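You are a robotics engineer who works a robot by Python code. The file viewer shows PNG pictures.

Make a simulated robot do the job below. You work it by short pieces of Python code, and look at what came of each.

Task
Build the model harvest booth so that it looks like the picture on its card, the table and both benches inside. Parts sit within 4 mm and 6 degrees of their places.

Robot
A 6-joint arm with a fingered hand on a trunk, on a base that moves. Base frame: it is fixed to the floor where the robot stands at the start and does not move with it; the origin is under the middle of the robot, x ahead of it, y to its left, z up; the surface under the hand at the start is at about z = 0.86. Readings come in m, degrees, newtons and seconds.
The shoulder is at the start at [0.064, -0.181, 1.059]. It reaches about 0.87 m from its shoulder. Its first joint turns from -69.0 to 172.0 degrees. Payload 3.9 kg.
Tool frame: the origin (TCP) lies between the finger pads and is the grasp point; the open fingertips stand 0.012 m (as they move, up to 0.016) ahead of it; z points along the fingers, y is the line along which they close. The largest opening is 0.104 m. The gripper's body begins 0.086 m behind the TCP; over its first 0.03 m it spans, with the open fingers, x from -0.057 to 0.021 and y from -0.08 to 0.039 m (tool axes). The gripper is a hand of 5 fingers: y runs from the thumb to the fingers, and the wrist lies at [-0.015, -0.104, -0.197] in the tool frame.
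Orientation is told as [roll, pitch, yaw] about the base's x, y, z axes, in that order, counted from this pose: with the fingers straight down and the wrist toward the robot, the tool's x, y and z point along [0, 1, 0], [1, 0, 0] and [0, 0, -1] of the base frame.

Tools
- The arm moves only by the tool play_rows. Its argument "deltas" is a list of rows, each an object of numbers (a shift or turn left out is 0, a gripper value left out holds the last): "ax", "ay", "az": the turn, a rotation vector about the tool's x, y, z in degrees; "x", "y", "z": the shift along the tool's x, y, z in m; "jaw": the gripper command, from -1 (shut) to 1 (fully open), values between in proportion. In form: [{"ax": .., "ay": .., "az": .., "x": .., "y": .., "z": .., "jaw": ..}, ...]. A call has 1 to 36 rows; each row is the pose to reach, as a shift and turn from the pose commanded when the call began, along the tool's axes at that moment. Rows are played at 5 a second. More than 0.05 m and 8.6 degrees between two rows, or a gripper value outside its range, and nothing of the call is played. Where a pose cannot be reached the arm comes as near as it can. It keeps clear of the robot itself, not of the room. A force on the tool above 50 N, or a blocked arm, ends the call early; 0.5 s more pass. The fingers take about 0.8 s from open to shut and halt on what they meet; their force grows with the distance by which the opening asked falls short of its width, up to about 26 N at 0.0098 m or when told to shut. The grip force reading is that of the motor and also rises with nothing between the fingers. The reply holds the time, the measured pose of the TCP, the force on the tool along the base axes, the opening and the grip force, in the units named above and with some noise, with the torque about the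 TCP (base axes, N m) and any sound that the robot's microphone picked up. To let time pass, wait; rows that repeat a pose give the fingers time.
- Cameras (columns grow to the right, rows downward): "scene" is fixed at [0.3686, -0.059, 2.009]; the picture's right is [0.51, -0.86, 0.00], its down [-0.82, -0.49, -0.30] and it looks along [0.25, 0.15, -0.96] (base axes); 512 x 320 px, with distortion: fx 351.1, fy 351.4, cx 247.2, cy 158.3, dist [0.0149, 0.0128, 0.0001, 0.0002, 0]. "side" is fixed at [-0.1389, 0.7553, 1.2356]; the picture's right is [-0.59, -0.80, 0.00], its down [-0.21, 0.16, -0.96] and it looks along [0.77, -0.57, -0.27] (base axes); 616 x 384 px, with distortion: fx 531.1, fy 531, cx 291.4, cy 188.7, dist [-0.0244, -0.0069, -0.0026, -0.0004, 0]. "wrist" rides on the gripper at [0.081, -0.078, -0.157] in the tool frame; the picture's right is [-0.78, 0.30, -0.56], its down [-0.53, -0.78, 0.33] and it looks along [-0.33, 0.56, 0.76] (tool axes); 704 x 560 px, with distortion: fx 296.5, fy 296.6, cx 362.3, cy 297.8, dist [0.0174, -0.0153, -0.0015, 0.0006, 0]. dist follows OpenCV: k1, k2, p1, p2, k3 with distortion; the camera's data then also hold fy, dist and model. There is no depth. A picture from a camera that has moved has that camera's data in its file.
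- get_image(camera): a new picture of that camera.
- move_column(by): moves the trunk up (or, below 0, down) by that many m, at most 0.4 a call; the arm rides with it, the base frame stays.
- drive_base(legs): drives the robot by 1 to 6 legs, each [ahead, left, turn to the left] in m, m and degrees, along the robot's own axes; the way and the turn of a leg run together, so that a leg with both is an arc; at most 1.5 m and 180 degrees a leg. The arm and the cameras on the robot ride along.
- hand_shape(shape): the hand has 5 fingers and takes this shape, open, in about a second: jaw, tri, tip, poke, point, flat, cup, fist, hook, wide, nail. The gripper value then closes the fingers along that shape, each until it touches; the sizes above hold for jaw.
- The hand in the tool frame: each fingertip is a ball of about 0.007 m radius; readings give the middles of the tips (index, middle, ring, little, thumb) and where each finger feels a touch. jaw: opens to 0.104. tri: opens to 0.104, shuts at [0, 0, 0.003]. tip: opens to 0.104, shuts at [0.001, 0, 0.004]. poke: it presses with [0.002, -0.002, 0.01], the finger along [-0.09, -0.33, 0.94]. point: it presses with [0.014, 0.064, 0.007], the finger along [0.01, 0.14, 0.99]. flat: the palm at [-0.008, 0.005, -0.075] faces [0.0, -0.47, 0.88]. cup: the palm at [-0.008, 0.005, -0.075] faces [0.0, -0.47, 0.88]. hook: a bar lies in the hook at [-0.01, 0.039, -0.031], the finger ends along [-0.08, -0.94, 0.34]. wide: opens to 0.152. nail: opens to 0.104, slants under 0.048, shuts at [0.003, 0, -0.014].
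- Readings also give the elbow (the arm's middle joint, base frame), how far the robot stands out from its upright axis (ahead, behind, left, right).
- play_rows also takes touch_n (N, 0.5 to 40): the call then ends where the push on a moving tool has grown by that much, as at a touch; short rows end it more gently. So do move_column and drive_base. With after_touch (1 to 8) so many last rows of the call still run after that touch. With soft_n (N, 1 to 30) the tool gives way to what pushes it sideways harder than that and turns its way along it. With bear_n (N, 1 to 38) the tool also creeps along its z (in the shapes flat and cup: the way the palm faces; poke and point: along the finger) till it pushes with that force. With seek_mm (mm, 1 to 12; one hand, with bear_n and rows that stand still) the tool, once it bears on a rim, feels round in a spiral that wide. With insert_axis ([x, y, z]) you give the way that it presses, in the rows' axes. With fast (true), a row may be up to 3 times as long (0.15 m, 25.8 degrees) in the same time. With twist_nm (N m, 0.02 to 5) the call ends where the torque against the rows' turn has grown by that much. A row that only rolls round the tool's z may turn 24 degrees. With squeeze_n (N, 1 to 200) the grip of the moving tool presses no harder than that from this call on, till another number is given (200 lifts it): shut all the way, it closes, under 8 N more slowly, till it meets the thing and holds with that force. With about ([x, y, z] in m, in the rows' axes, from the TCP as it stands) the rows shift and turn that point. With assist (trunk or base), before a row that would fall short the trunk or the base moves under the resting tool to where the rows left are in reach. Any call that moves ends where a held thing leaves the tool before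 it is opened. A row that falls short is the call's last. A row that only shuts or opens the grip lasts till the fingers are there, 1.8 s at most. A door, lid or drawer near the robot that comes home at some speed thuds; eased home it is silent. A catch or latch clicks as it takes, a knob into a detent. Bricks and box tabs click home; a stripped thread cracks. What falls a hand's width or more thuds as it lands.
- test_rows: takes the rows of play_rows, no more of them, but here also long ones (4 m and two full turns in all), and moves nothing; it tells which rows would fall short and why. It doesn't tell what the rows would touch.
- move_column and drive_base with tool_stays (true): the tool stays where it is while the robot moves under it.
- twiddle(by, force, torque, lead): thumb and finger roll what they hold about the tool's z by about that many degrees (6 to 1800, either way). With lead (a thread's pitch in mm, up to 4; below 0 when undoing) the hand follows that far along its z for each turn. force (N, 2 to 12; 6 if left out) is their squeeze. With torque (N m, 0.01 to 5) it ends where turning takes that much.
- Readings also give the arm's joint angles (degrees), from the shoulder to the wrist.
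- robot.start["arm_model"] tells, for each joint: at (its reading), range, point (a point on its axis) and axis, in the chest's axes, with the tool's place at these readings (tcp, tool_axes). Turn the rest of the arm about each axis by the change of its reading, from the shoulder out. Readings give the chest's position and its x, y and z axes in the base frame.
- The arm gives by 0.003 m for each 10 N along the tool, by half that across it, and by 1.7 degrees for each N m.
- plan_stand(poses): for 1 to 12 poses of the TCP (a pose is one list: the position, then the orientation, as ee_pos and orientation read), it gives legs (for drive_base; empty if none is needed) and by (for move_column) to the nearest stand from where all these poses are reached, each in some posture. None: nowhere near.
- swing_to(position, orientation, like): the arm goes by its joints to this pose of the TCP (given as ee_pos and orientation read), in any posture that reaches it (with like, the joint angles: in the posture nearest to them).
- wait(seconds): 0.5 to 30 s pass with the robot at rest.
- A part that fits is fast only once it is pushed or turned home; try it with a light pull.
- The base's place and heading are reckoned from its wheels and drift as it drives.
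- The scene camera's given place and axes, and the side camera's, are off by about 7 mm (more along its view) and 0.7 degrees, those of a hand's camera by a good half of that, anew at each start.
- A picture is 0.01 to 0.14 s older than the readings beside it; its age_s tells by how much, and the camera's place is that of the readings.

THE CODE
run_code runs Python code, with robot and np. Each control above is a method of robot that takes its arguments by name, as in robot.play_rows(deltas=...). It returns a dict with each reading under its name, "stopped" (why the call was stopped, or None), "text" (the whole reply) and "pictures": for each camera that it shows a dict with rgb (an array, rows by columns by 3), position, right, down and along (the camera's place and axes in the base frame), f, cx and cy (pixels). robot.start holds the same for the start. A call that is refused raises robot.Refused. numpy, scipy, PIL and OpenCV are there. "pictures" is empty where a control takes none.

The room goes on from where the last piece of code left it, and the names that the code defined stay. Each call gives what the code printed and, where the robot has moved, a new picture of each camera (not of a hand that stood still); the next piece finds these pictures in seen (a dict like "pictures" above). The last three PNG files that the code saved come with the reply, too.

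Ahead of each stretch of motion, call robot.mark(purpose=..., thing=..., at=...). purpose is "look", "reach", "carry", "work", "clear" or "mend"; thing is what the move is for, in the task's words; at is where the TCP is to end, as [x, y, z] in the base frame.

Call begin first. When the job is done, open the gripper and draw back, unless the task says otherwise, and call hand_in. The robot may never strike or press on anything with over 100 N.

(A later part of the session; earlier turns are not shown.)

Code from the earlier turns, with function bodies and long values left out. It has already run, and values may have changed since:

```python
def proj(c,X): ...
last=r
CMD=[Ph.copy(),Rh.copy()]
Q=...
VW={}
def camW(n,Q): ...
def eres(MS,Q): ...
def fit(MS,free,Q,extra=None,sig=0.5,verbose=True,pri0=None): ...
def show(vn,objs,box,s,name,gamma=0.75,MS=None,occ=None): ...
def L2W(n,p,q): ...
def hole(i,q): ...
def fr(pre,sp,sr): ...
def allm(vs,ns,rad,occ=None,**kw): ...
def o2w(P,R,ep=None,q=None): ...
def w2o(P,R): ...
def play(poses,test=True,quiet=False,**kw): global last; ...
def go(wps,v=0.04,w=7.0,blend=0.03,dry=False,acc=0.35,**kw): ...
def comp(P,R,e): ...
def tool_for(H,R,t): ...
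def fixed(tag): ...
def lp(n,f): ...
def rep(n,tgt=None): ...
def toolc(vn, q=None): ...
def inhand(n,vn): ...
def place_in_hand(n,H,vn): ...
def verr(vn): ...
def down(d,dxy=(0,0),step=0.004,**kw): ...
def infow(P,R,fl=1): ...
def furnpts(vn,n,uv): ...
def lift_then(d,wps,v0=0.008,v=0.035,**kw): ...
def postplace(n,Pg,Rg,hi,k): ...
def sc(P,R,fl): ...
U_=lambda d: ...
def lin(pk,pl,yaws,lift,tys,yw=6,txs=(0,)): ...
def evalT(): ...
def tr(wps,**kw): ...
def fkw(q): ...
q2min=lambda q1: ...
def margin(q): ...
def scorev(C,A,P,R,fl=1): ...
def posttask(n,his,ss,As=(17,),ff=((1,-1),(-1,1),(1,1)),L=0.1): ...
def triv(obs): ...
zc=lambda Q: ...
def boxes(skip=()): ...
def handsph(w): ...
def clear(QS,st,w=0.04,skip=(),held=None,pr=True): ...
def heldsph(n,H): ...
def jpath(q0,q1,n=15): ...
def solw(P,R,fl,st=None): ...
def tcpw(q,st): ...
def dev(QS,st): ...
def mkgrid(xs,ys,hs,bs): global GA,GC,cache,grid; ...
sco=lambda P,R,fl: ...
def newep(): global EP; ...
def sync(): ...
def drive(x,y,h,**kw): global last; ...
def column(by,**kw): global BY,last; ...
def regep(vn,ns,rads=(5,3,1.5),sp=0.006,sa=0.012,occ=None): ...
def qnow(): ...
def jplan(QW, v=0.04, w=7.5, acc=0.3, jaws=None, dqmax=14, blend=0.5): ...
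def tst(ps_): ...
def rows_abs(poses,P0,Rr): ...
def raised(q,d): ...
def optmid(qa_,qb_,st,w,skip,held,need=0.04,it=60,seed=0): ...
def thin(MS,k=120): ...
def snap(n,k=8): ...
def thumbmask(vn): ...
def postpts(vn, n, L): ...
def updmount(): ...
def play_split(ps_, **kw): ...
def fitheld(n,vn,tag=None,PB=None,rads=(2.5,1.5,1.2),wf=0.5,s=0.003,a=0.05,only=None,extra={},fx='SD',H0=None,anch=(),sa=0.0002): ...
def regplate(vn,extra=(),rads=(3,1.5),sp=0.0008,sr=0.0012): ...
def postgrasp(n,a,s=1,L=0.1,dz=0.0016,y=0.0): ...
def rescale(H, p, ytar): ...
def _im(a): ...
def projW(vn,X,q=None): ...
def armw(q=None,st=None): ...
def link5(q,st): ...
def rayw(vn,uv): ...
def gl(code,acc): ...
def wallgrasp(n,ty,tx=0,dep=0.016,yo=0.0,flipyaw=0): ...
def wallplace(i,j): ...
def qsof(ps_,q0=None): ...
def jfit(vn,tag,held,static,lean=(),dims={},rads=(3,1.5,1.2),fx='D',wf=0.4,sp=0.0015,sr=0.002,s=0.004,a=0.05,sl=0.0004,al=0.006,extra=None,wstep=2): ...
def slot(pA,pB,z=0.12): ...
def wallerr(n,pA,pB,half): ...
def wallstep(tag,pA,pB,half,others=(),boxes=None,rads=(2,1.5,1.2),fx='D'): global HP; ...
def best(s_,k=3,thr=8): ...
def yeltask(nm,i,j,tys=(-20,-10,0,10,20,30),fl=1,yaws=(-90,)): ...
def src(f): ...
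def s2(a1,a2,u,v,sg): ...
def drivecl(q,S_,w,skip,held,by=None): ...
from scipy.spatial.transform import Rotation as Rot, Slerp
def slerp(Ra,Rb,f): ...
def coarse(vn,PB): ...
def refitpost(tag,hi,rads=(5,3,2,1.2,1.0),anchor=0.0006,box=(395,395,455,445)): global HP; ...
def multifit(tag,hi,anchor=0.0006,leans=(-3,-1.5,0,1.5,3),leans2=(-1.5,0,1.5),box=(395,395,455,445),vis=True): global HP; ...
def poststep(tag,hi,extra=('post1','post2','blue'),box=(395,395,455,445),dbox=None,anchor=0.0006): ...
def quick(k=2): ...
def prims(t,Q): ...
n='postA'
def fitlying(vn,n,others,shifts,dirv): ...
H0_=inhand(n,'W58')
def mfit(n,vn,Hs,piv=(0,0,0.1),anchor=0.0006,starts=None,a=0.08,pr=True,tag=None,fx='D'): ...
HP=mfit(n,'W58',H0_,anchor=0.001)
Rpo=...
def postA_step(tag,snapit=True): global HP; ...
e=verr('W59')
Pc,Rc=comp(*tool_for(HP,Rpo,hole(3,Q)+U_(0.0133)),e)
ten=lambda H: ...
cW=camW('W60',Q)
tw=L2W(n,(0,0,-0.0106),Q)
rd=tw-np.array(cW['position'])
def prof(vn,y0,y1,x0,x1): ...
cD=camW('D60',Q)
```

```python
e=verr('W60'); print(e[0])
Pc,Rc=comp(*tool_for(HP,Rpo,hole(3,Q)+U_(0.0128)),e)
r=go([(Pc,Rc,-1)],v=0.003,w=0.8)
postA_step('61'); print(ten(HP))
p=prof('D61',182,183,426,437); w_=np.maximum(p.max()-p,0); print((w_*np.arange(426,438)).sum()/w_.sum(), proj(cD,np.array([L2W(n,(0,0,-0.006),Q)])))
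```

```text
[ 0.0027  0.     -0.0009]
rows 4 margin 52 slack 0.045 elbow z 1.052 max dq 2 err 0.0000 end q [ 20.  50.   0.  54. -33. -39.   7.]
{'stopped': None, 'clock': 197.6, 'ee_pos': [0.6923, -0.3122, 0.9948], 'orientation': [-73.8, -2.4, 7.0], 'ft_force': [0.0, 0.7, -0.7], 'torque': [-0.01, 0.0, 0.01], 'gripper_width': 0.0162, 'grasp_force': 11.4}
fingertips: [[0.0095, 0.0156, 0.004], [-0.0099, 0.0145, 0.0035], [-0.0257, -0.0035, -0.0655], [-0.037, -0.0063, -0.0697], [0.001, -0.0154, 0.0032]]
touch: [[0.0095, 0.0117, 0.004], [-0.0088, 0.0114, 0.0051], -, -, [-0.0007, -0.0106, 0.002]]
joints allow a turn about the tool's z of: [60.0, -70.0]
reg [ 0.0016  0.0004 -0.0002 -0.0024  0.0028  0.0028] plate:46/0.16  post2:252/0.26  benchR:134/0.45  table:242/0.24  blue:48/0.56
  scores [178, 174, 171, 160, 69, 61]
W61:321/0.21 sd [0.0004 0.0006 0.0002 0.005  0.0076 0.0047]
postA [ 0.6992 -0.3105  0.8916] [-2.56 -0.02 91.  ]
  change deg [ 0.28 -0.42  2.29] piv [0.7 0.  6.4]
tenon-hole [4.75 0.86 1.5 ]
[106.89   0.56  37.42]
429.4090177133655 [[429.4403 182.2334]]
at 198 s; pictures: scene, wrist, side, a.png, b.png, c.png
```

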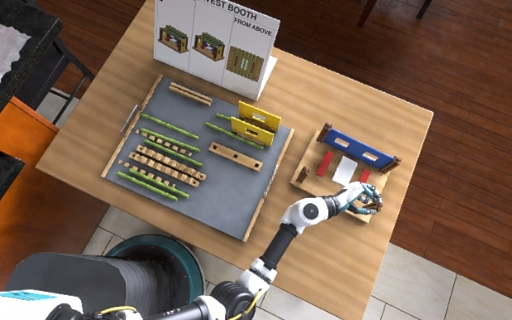

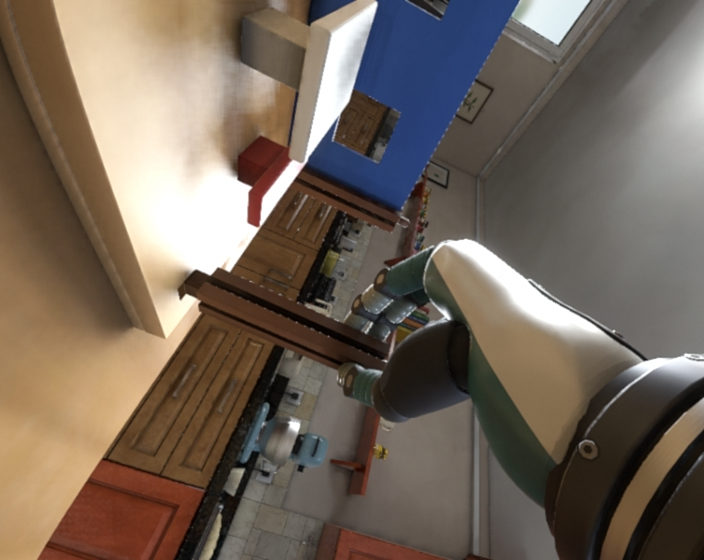

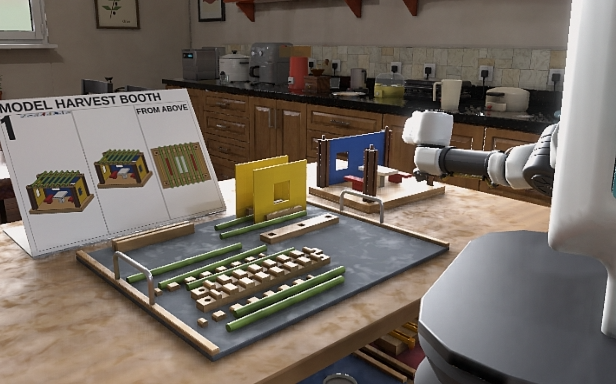

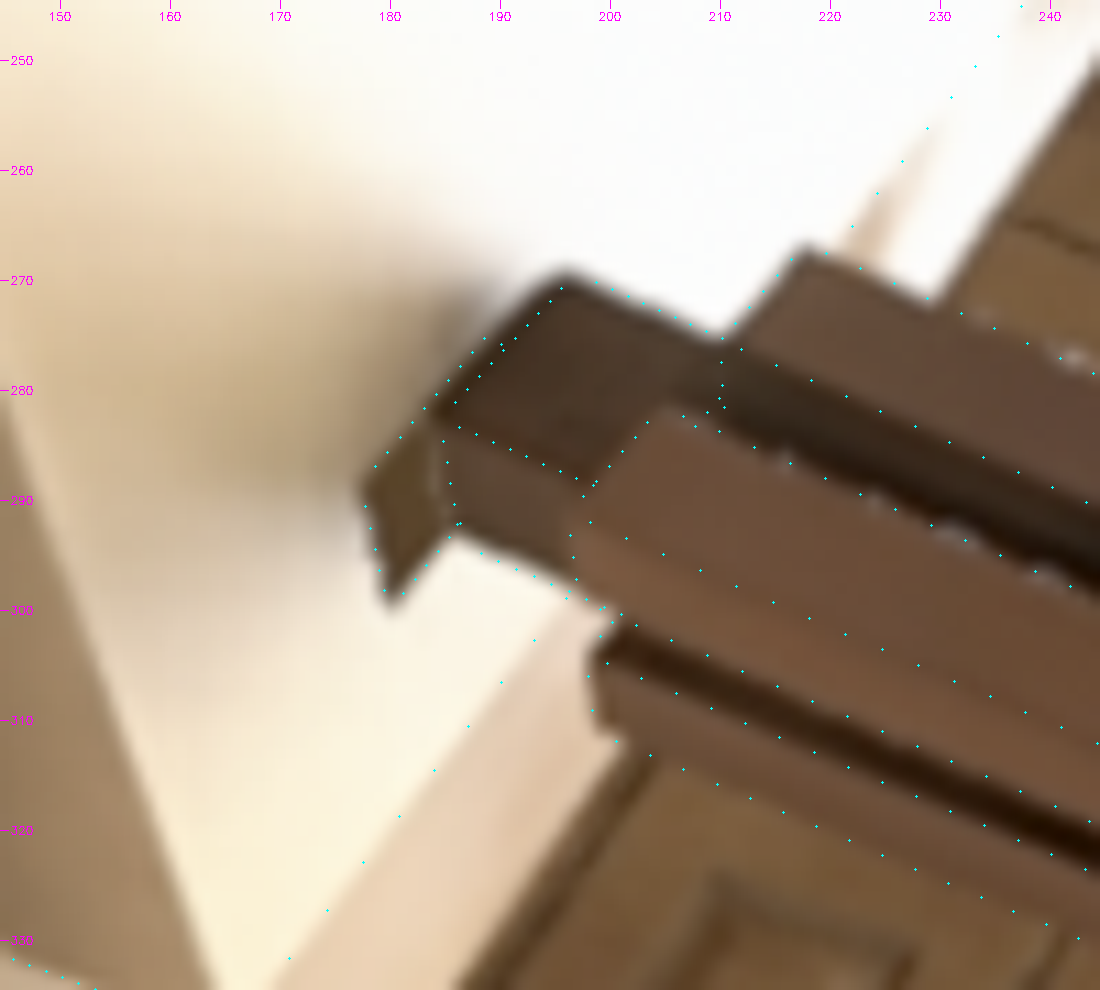

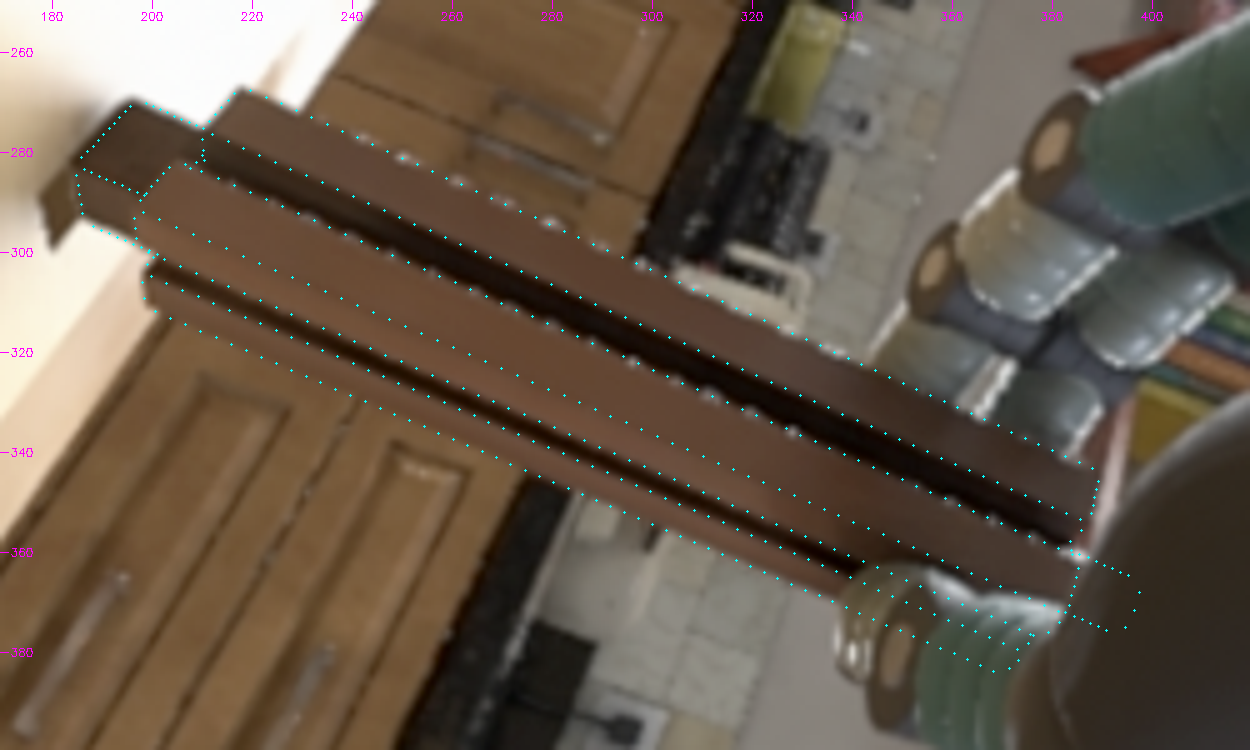

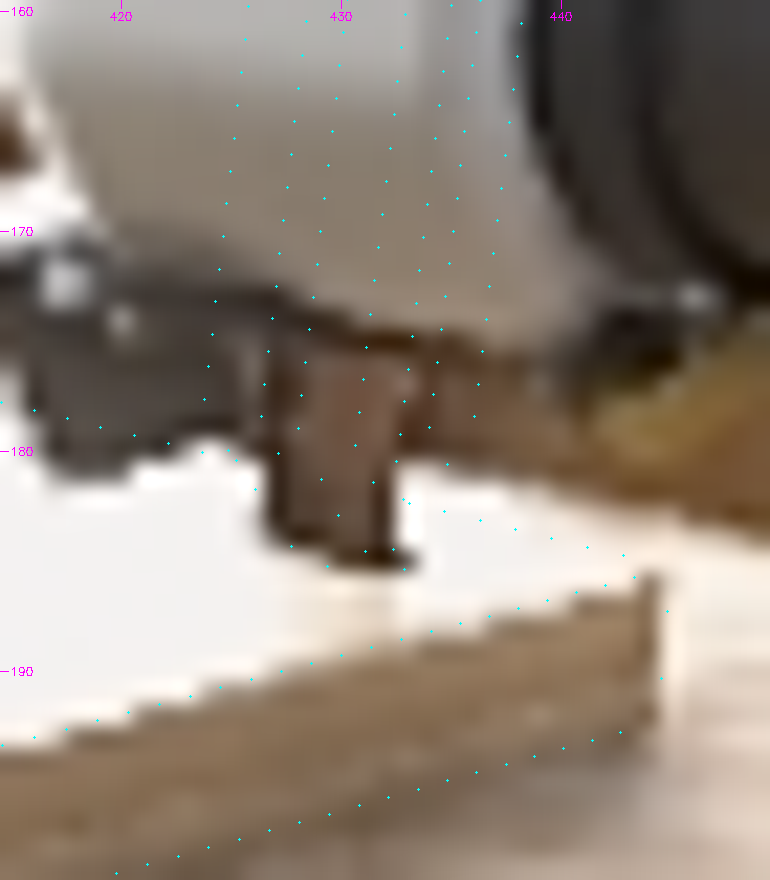

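```python
P0,Rr=o2w(*CMD); z0=last['ee_pos'][2]
d_=np.array([-0.0015,-0.0008,0])
ps_=[(*w2o(P0+d_-U_(z),Rr),-1) for z in (0.0003,0.0012,0.0022,0.0032,0.0042,0.0052)]
r=play(ps_,touch_n=2)
print(last['stopped'], z0-last['ee_pos'][2], last['ft_force'])
postA_step('62'); print(ten(HP))
```

```text
{'stopped': "stopped in row 5: the force on the tool changed by as much as was asked; the commanded pose now lies on the row's line, as far along as the tool got", 'clock': 199.2, 'ee_pos': [0.6926, -0.3139, 0.9937], 'orientation': [-73.9, -2.5, 7.0], 'ft_force': [0.1, 0.6, 0.8], 'torque': [-0.02, 0.01, -0.04], 'gripper_width': 0.0163, 'grasp_force': 10.9}
fingertips: [[0.0095, 0.0156, 0.004], [-0.0099, 0.0145, 0.0035], [-0.0257, -0.0035, -0.0655], [-0.037, -0.0063, -0.0697], [0.001, -0.0154, 0.0032]]
touch: [[0.0088, 0.012, 0.0033], [-0.0093, 0.0108, 0.0039], -, -, [-0.0002, -0.0105, 0.0019]]
joints allow a turn about the tool's z of: [60.0, -70.0]
stopped in row 5: the force on the tool changed by as much as was asked; the commanded pose now lies on the row's line, as far along as the tool got
stopped in row 5: the force on the tool changed by as much as was asked; the commanded pose now lies on the row's line, as far along as the tool got 0.0010999999999999899 [0.1, 0.6, 0.8]
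reg [ 0.0012  0.0005 -0.001  -0.0045  0.0021  0.0031] plate:49/0.17  post2:256/0.28  benchR:142/0.48  table:232/0.18  blue:41/0.54
  scores [176, 176, 175, 175, 174, 171]
W62:310/0.21 sd [0.0004 0.0006 0.0002 0.005  0.0077 0.0047]
postA [ 0.6977 -0.3111  0.8911] [-2.63 -0.63 91.61]
  change deg [-0.6   0.63 -0.04] piv [ 0.1 -0.3  6.3]
tenon-hole [3.35 0.4  1.02]
[106.61   0.5   36.15]
at 199 s; pictures: scene, wrist, side, a.png, b.png, c.png
```

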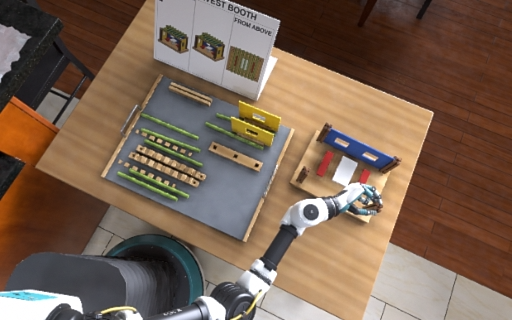

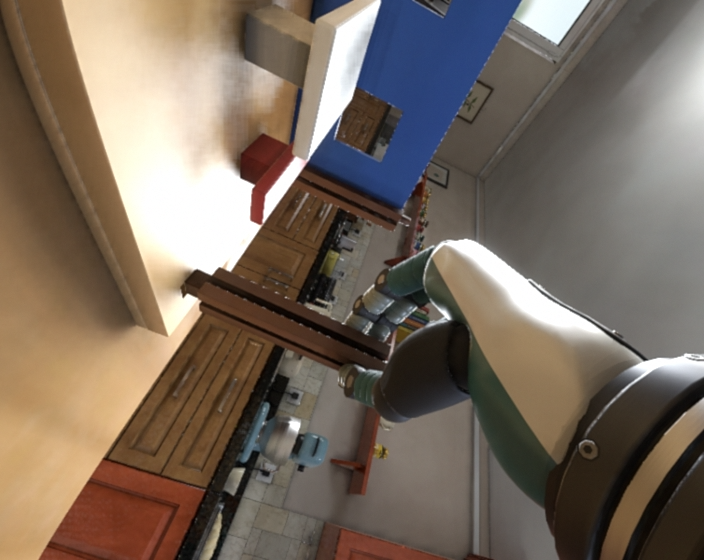

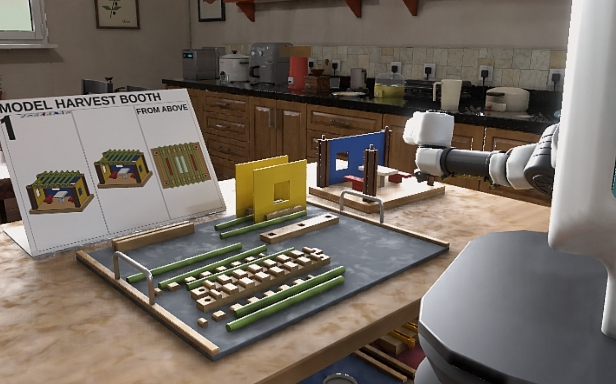

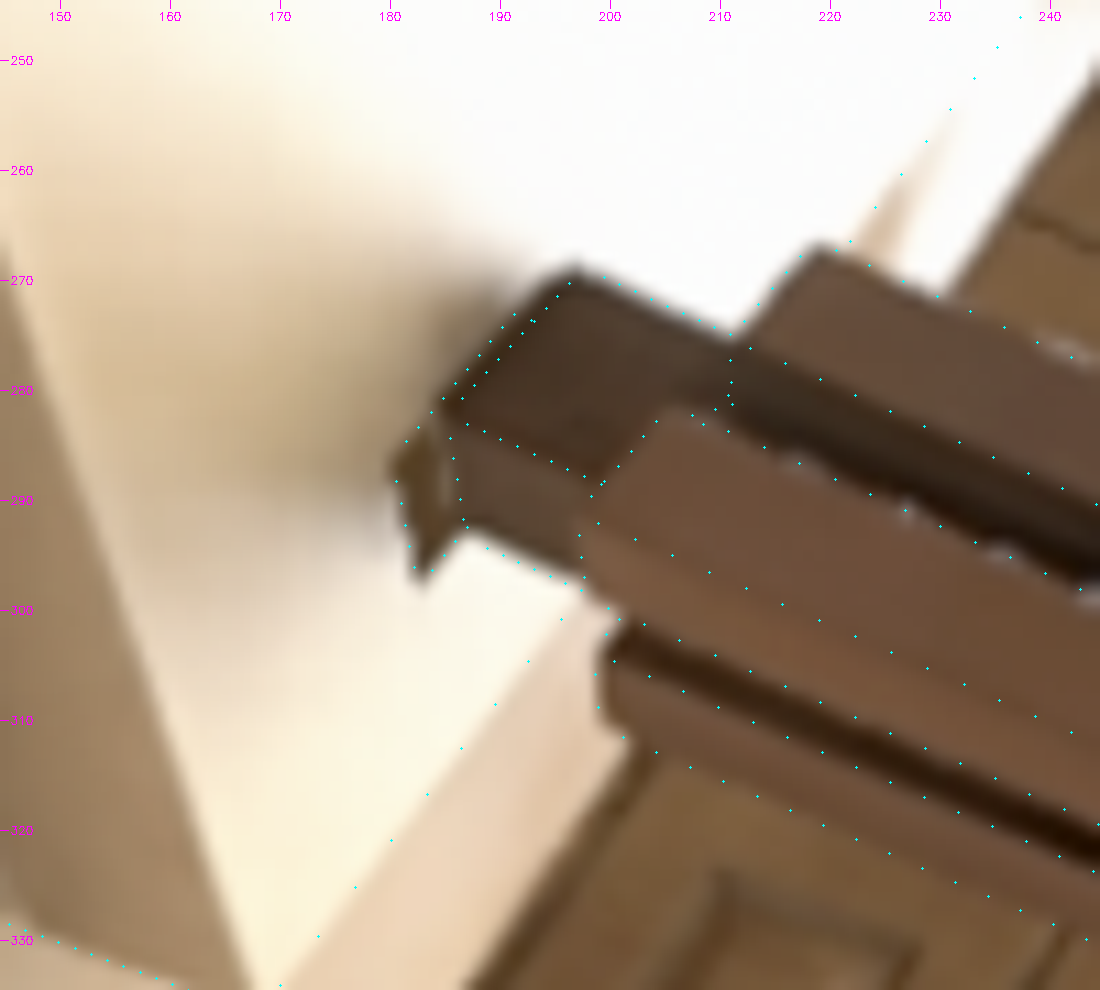

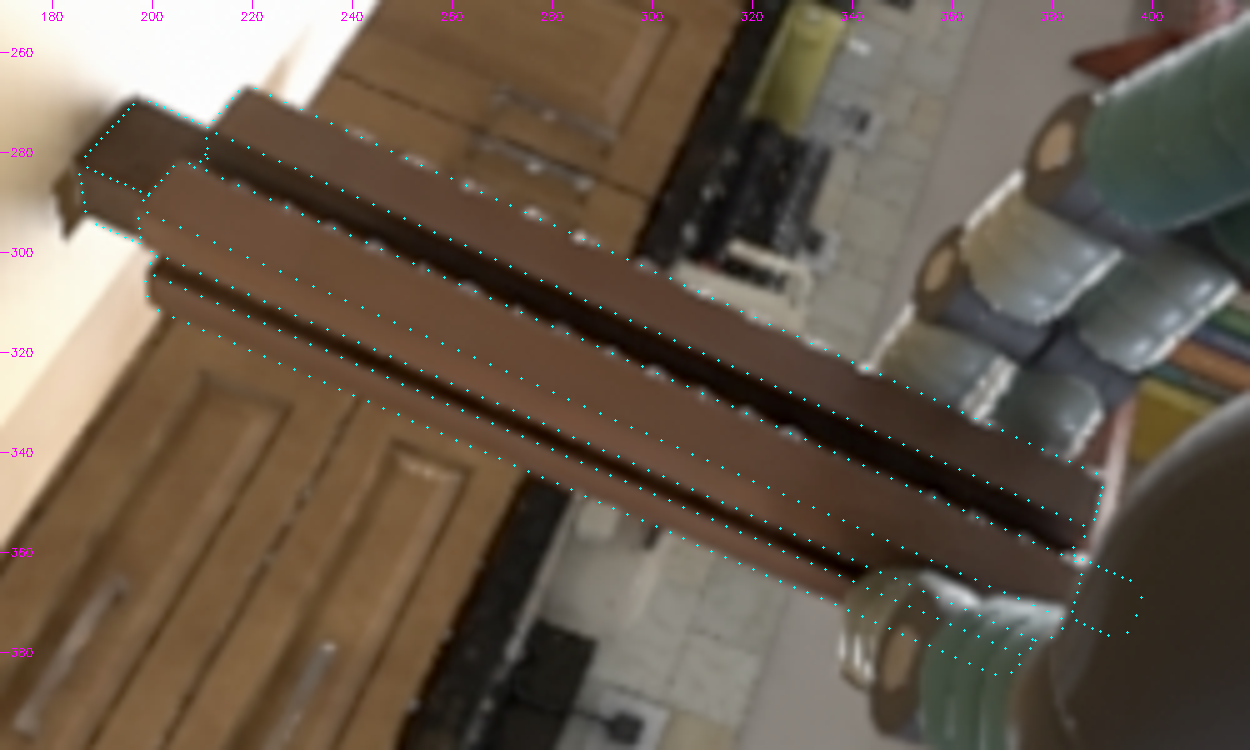

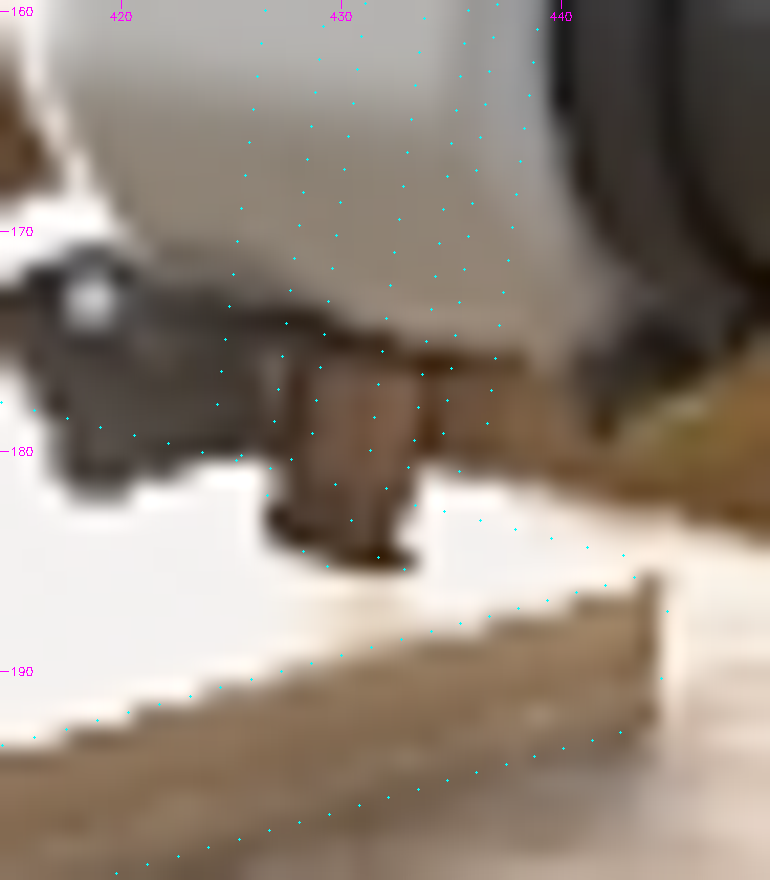

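```python
P0,Rr=o2w(*CMD); z0=last['ee_pos'][2]
ps_=[(*w2o(P0+np.array(d_)/1000,Rr),-1) for d_ in ((-1.2,-0.3,-0.1),(-2.5,-0.4,-0.3),(-3.7,-0.45,-0.6),(-4.3,-0.45,-1.4),(-4.3,-0.45,-3.0),(-4.0,-0.45,-5.0))]
r=play(ps_,touch_n=3)
print(last['stopped'], z0-last['ee_pos'][2], last['ft_force'])
postA_step('63'); print(ten(HP))
```

```text
{'stopped': "stopped in row 6: the force on the tool changed by as much as was asked; the commanded pose now lies on the row's line, as far along as the tool got", 'clock': 200.9, 'ee_pos': [0.688, -0.3129, 0.9948], 'orientation': [-73.9, -2.5, 7.1], 'ft_force': [0.3, -0.1, 2.2], 'torque': [-0.05, -0.04, 0.01], 'gripper_width': 0.0162, 'grasp_force': 11.2}
fingertips: [[0.007, 0.0165, 0.0046], [-0.0099, 0.0145, 0.0035], [-0.0257, -0.0035, -0.0655], [-0.037, -0.0063, -0.0697], [0.001, -0.0154, 0.0032]]
touch: [[0.0087, 0.0112, 0.0034], [-0.0084, 0.0101, 0.0048], -, -, [0.0002, -0.0114, 0.0023]]
joints allow a turn about the tool's z of: [60.0, -70.0]
stopped in row 6: the force on the tool changed by as much as was asked; the commanded pose now lies on the row's line, as far along as the tool got
stopped in row 6: the force on the tool changed by as much as was asked; the commanded pose now lies on the row's line, as far along as the tool got -0.0010999999999999899 [0.3, -0.1, 2.2]
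reg [ 0.0008  0.0002 -0.0008 -0.003   0.0013  0.0016] plate:44/0.15  post2:260/0.24  benchR:142/0.42  table:258/0.25  blue:43/0.51
  scores [172, 164, 161, 133, 122, 113]
W63:311/0.21 sd [0.0004 0.0006 0.0002 0.0051 0.0081 0.0051]
postA [ 0.697  -0.311   0.8912] [-4.69 -0.33 91.7 ]
  change deg [-0.62 -0.46  1.83] piv [ 0.2 -0.2  6.5]
tenon-hole [2.99 0.39 1.18]
[106.36   4.26  37.14]
at 201 s; pictures: scene, wrist, side, a.png, b.png, c.png
```

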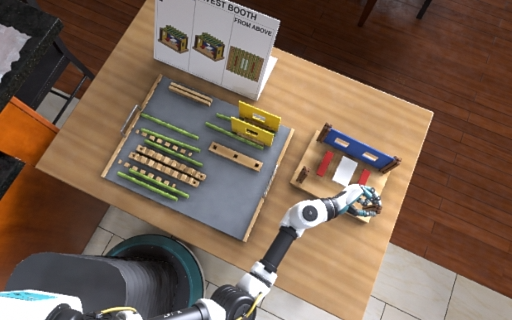

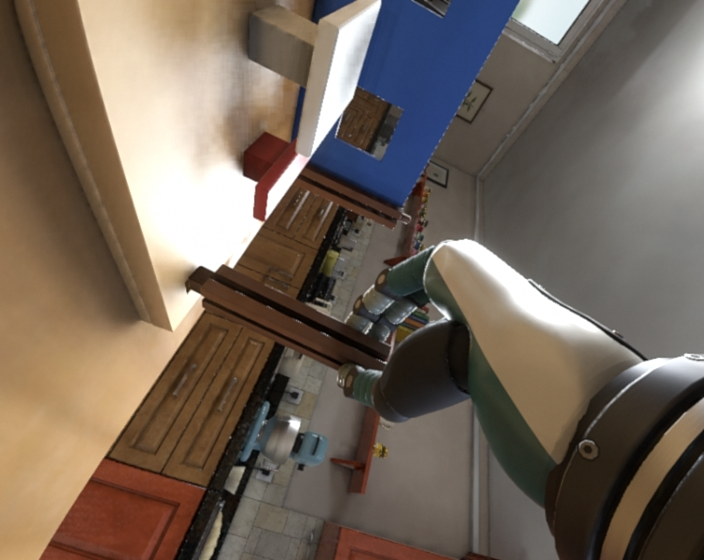

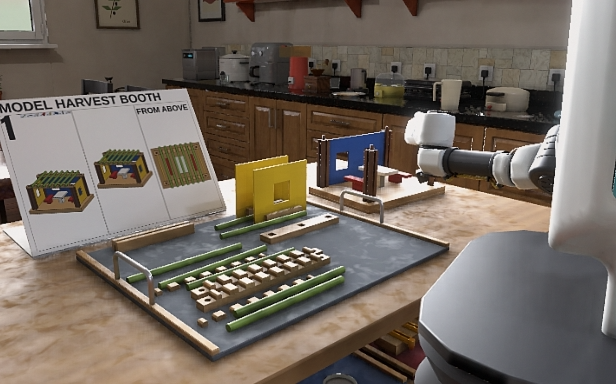

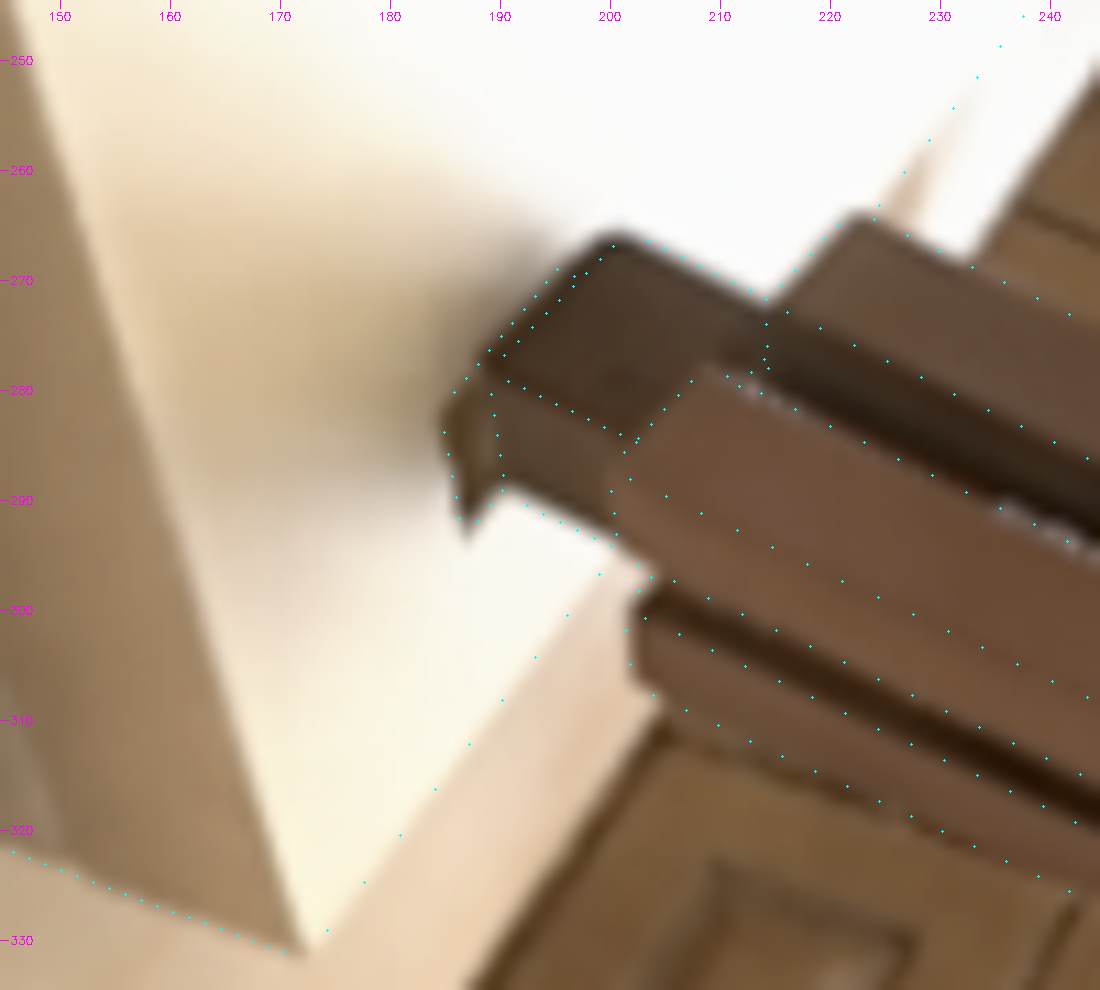

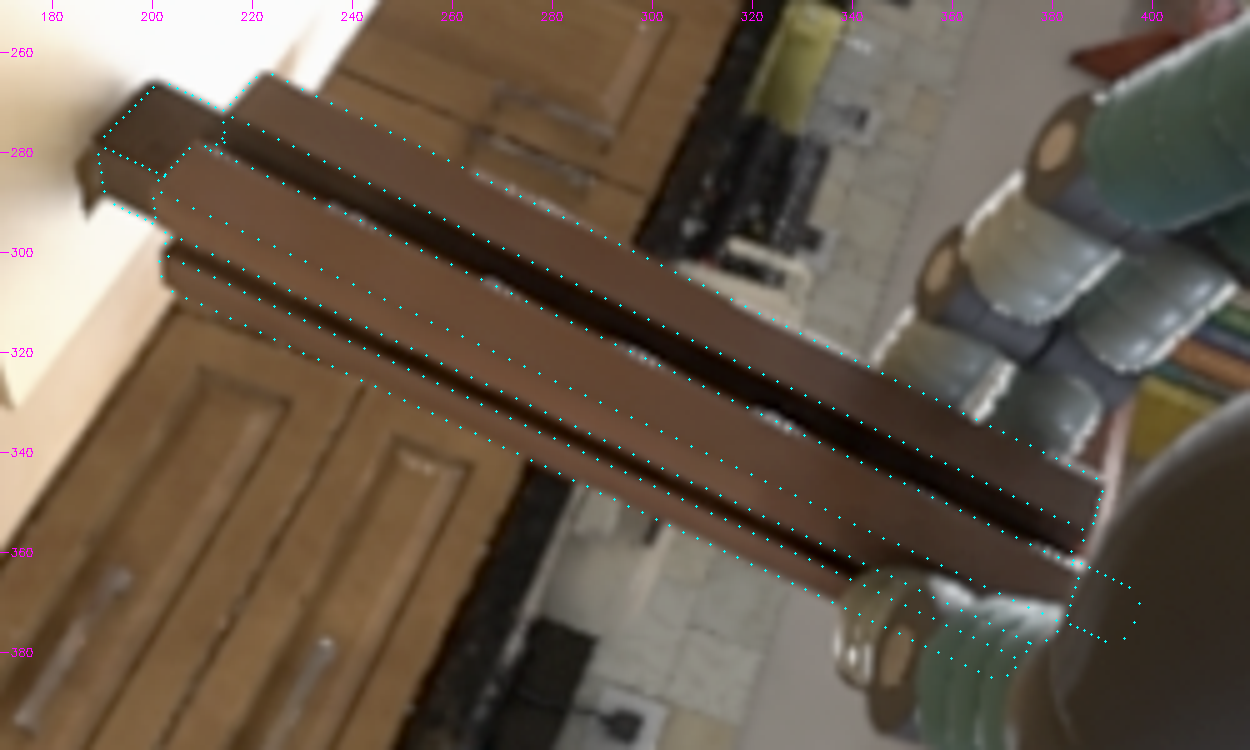

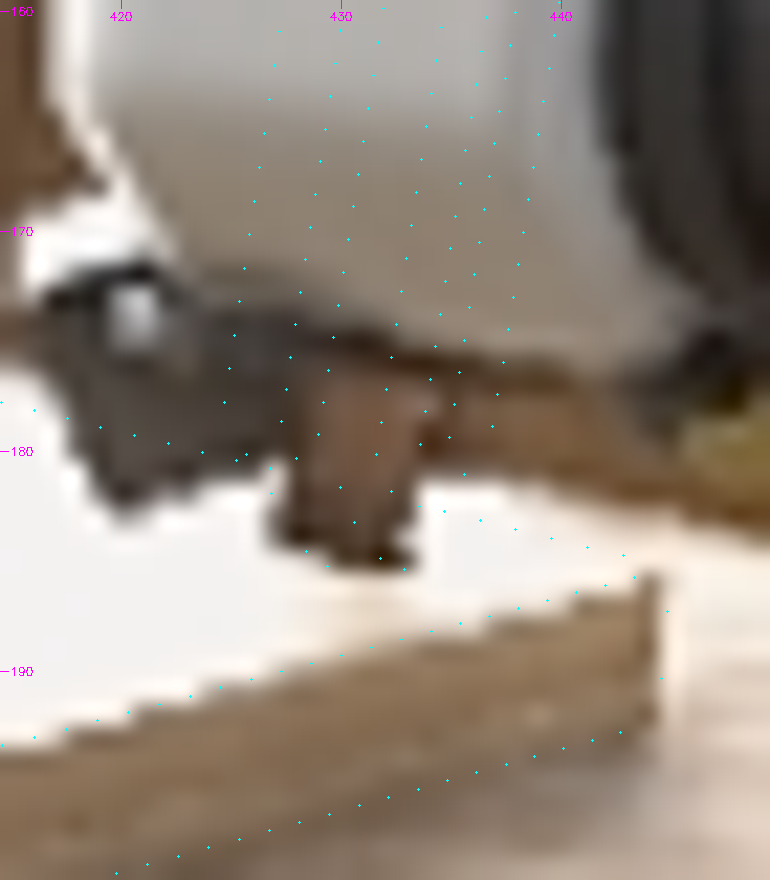

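```python
robot.mark(purpose="mend",thing="post",at=[float(v) for v in CMD[0]])
Q['sTenL']=0.0110
Hn=HP; pv=Hn[1]+Hn[0]@np.array([0,0,0.1]); Rd=Rot.from_rotvec([0,0,np.radians(-2.9)]).as_matrix()
Hn=(Rd@Hn[0],pv+Rd@(Hn[1]-pv)); print(ten(Hn))
e=verr('W61')
Pc,Rc=comp(*tool_for(Hn,Rpo,hole(3,Q)+U_(0.0135)),e)
P0,Rr=o2w(*CMD); print(P0,Pc)
ps_=[(*w2o(np.r_[P0[:2],Pc[2]],Rr),-1),(*w2o((np.r_[P0[:2],Pc[2]]+Pc)/2,slerp(Rr,Rc,0.5)),-1),(*w2o(Pc,Rc),-1)]
r=play(ps_,squeeze_n=7)
r=robot.wait(seconds=1.0); last=r if 'pictures' in r and r['pictures'] else last
print(r['grasp_force'],r['fingertips'])
HP=Hn
postA_step('64'); print(ten(HP))
```

```text
[106.45  -1.12  37.14]
[ 0.6853 -0.3069  0.9932] [ 0.6858 -0.3073  0.9942]
{'stopped': None, 'clock': 202.1, 'ee_pos': [0.6881, -0.3142, 0.9938], 'orientation': [-74.0, -0.8, 6.6], 'ft_force': [-0.3, 0.2, 0.7], 'torque': [0.0, -0.06, -0.04], 'gripper_width': 0.0169, 'grasp_force': 7.1}
fingertips: [[0.0098, 0.0164, 0.0036], [-0.0099, 0.0145, 0.0035], [-0.0257, -0.0035, -0.0655], [-0.037, -0.0063, -0.0697], [-0.0009, -0.0168, 0.0039]]
touch: [[0.0095, 0.0108, 0.0029], [-0.009, 0.01, 0.0042], -, -, [-0.0002, -0.011, 0.0014]]
joints allow a turn about the tool's z of: [60.0, -70.0]
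7.1 [[0.0098, 0.0164, 0.0036], [-0.0099, 0.0145, 0.0035], [-0.0257, -0.0035, -0.0655], [-0.037, -0.0063, -0.0697], [-0.0009, -0.0168, 0.0039]]
reg [ 0.0016  0.0001 -0.0006 -0.003   0.0021  0.0035] plate:40/0.19  post2:238/0.20  benchR:120/0.39  table:232/0.20  blue:44/0.55
  scores [189, 186, 81, 77, 70, 70]
W64:334/0.20 sd [0.0003 0.0006 0.0002 0.0048 0.007  0.0042]
postA [ 0.6929 -0.3098  0.8912] [-1.98 -1.29 93.25]
  change deg [-1.67  1.41  1.51] piv [ 0.3 -0.2  6.4]
tenon-hole [-1.65  1.84  1.13]
[107.23   2.53  34.38]
at 203 s; pictures: scene, wrist, side, a.png, b.png, c.png
```

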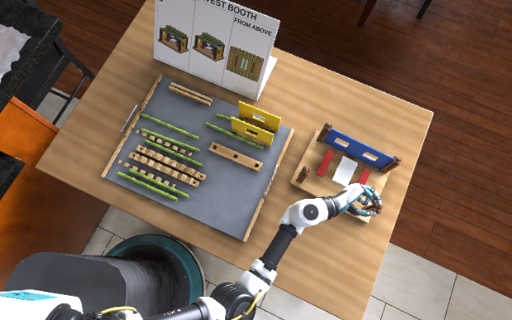

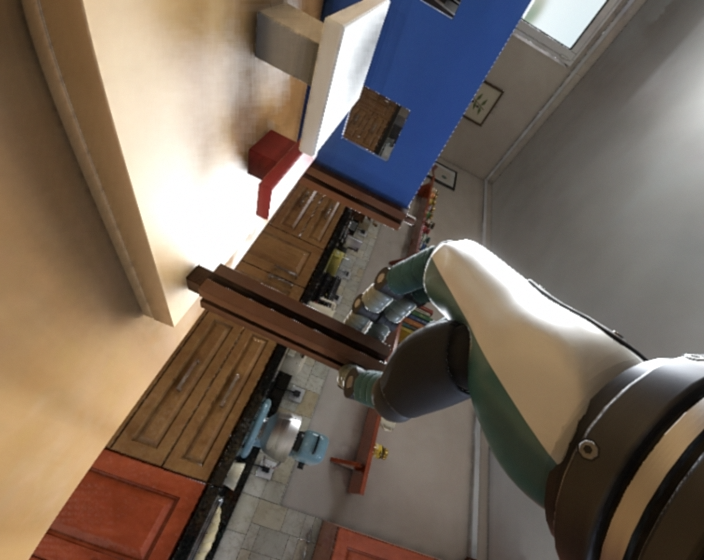

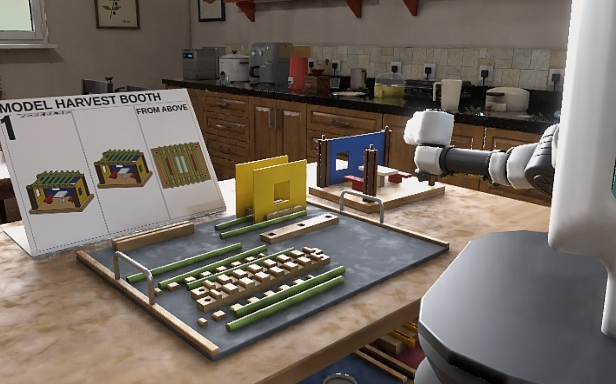

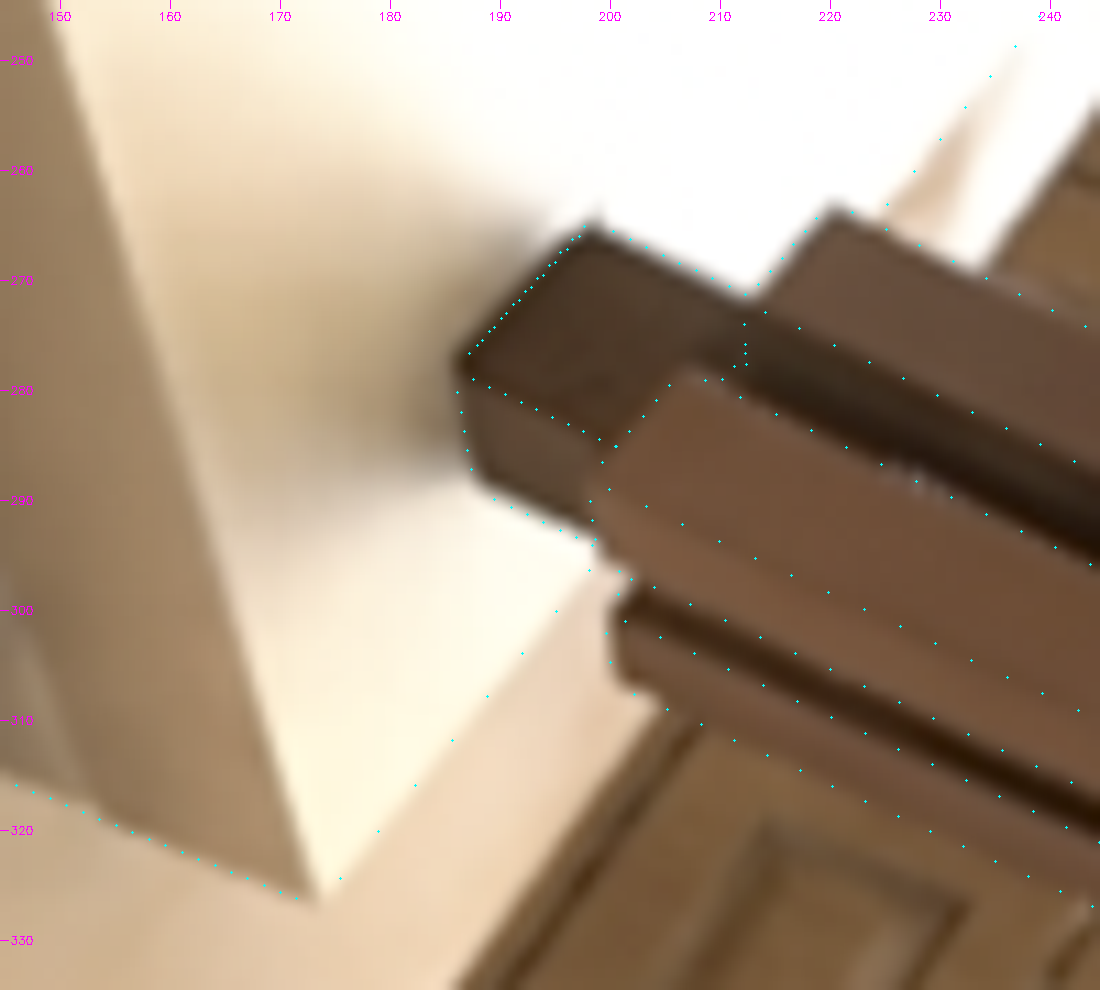

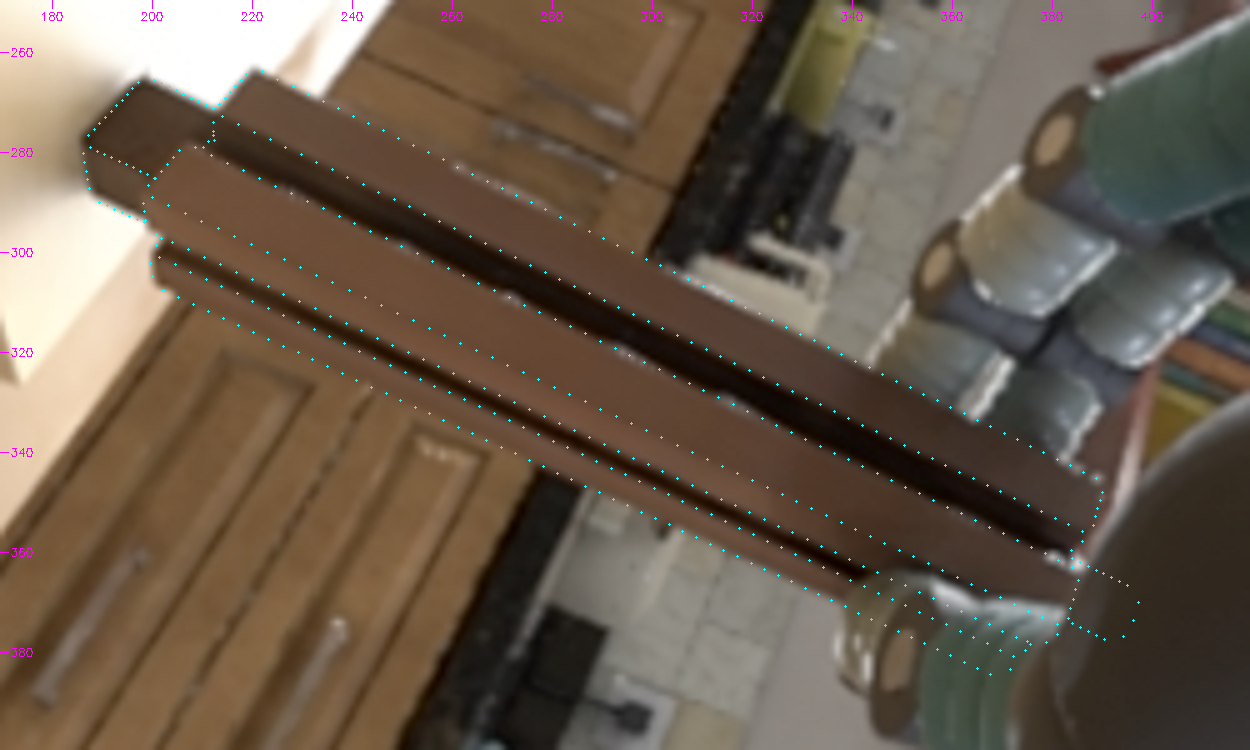

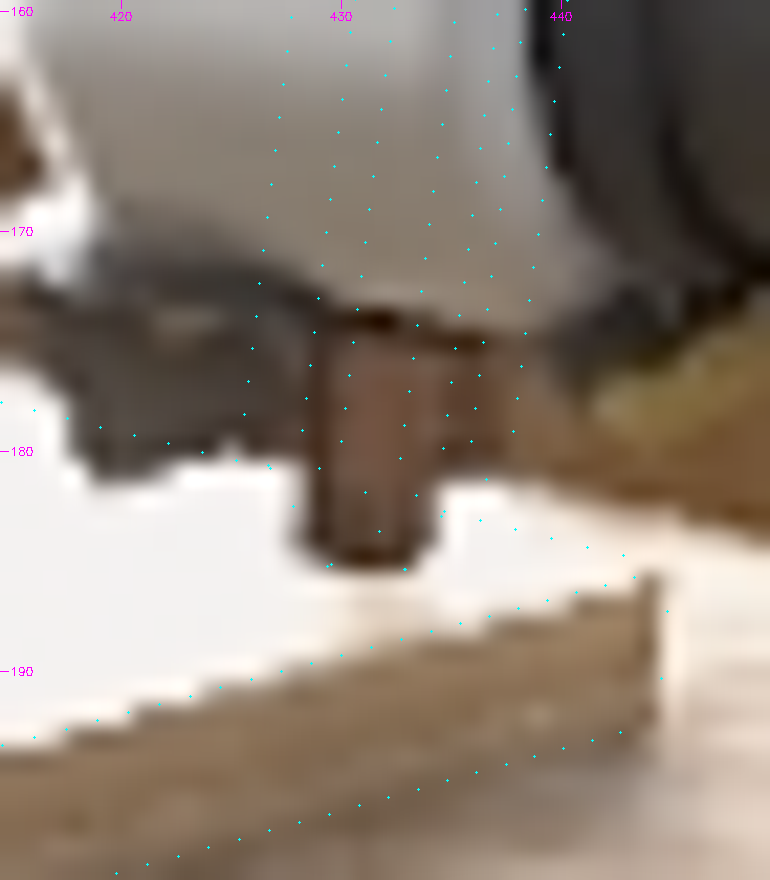

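```python
robot.mark(purpose="carry",thing="post",at=[float(v) for v in CMD[0]-U_(0.012)])
P0,Rr=o2w(*CMD); z0=last['ee_pos'][2]
ps_=[(*w2o(P0+np.array(d_)/1000,Rr),-1) for d_ in ((0.7,-0.35,0.0),(0.75,-0.4,-1.2),(0.8,-0.4,-2.8),(1.2,-0.3,-4.6),(1.8,-0.1,-6.5))]
r=play(ps_,touch_n=2.5)
print(last['stopped'], z0-last['ee_pos'][2], last['ft_force'])
postA_step('65'); print(ten(HP))
```

```text
{'stopped': "stopped in row 5: the force on the tool changed by as much as was asked; the commanded pose now lies on the row's line, as far along as the tool got", 'clock': 204.5, 'ee_pos': [0.6901, -0.3139, 0.9925], 'orientation': [-74.0, -0.8, 6.6], 'ft_force': [0.4, 0.5, 0.9], 'torque': [0.04, -0.02, -0.01], 'gripper_width': 0.0172, 'grasp_force': 7.2}
fingertips: [[0.0098, 0.0164, 0.0036], [-0.0099, 0.0145, 0.0035], [-0.0257, -0.0035, -0.0655], [-0.037, -0.0063, -0.0697], [-0.0019, -0.0173, 0.0026]]
touch: [[0.0089, 0.0108, 0.0023], [-0.009, 0.0106, 0.0041], -, -, [-0.0025, -0.0108, 0.002]]
joints allow a turn about the tool's z of: [60.0, -70.0]
stopped in row 5: the force on the tool changed by as much as was asked; the commanded pose now lies on the row's line, as far along as the tool got
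stopped in row 5: the force on the tool changed by as much as was asked; the commanded pose now lies on the row's line, as far along as the tool got 0.0012999999999999678 [0.4, 0.5, 0.9]
reg [ 0.0005  0.0006 -0.0006 -0.0028  0.0027  0.0012] plate:38/0.13  post2:266/0.22  benchR:135/0.44  table:233/0.20  blue:44/0.57
  scores [183, 178, 173, 171, 171, 170]
W65:334/0.22 sd [0.0004 0.0006 0.0002 0.0049 0.0073 0.0044]
postA [ 0.6932 -0.3103  0.8909] [-1.76 -1.26 93.38]
  change deg [-0.08 -0.07 -0.22] piv [-1.  -0.4  6. ]
tenon-hole [-1.34  1.31  0.86]
[105.97   1.96  34.1 ]
at 205 s; pictures: scene, wrist, side, a.png, b.png, c.png
```

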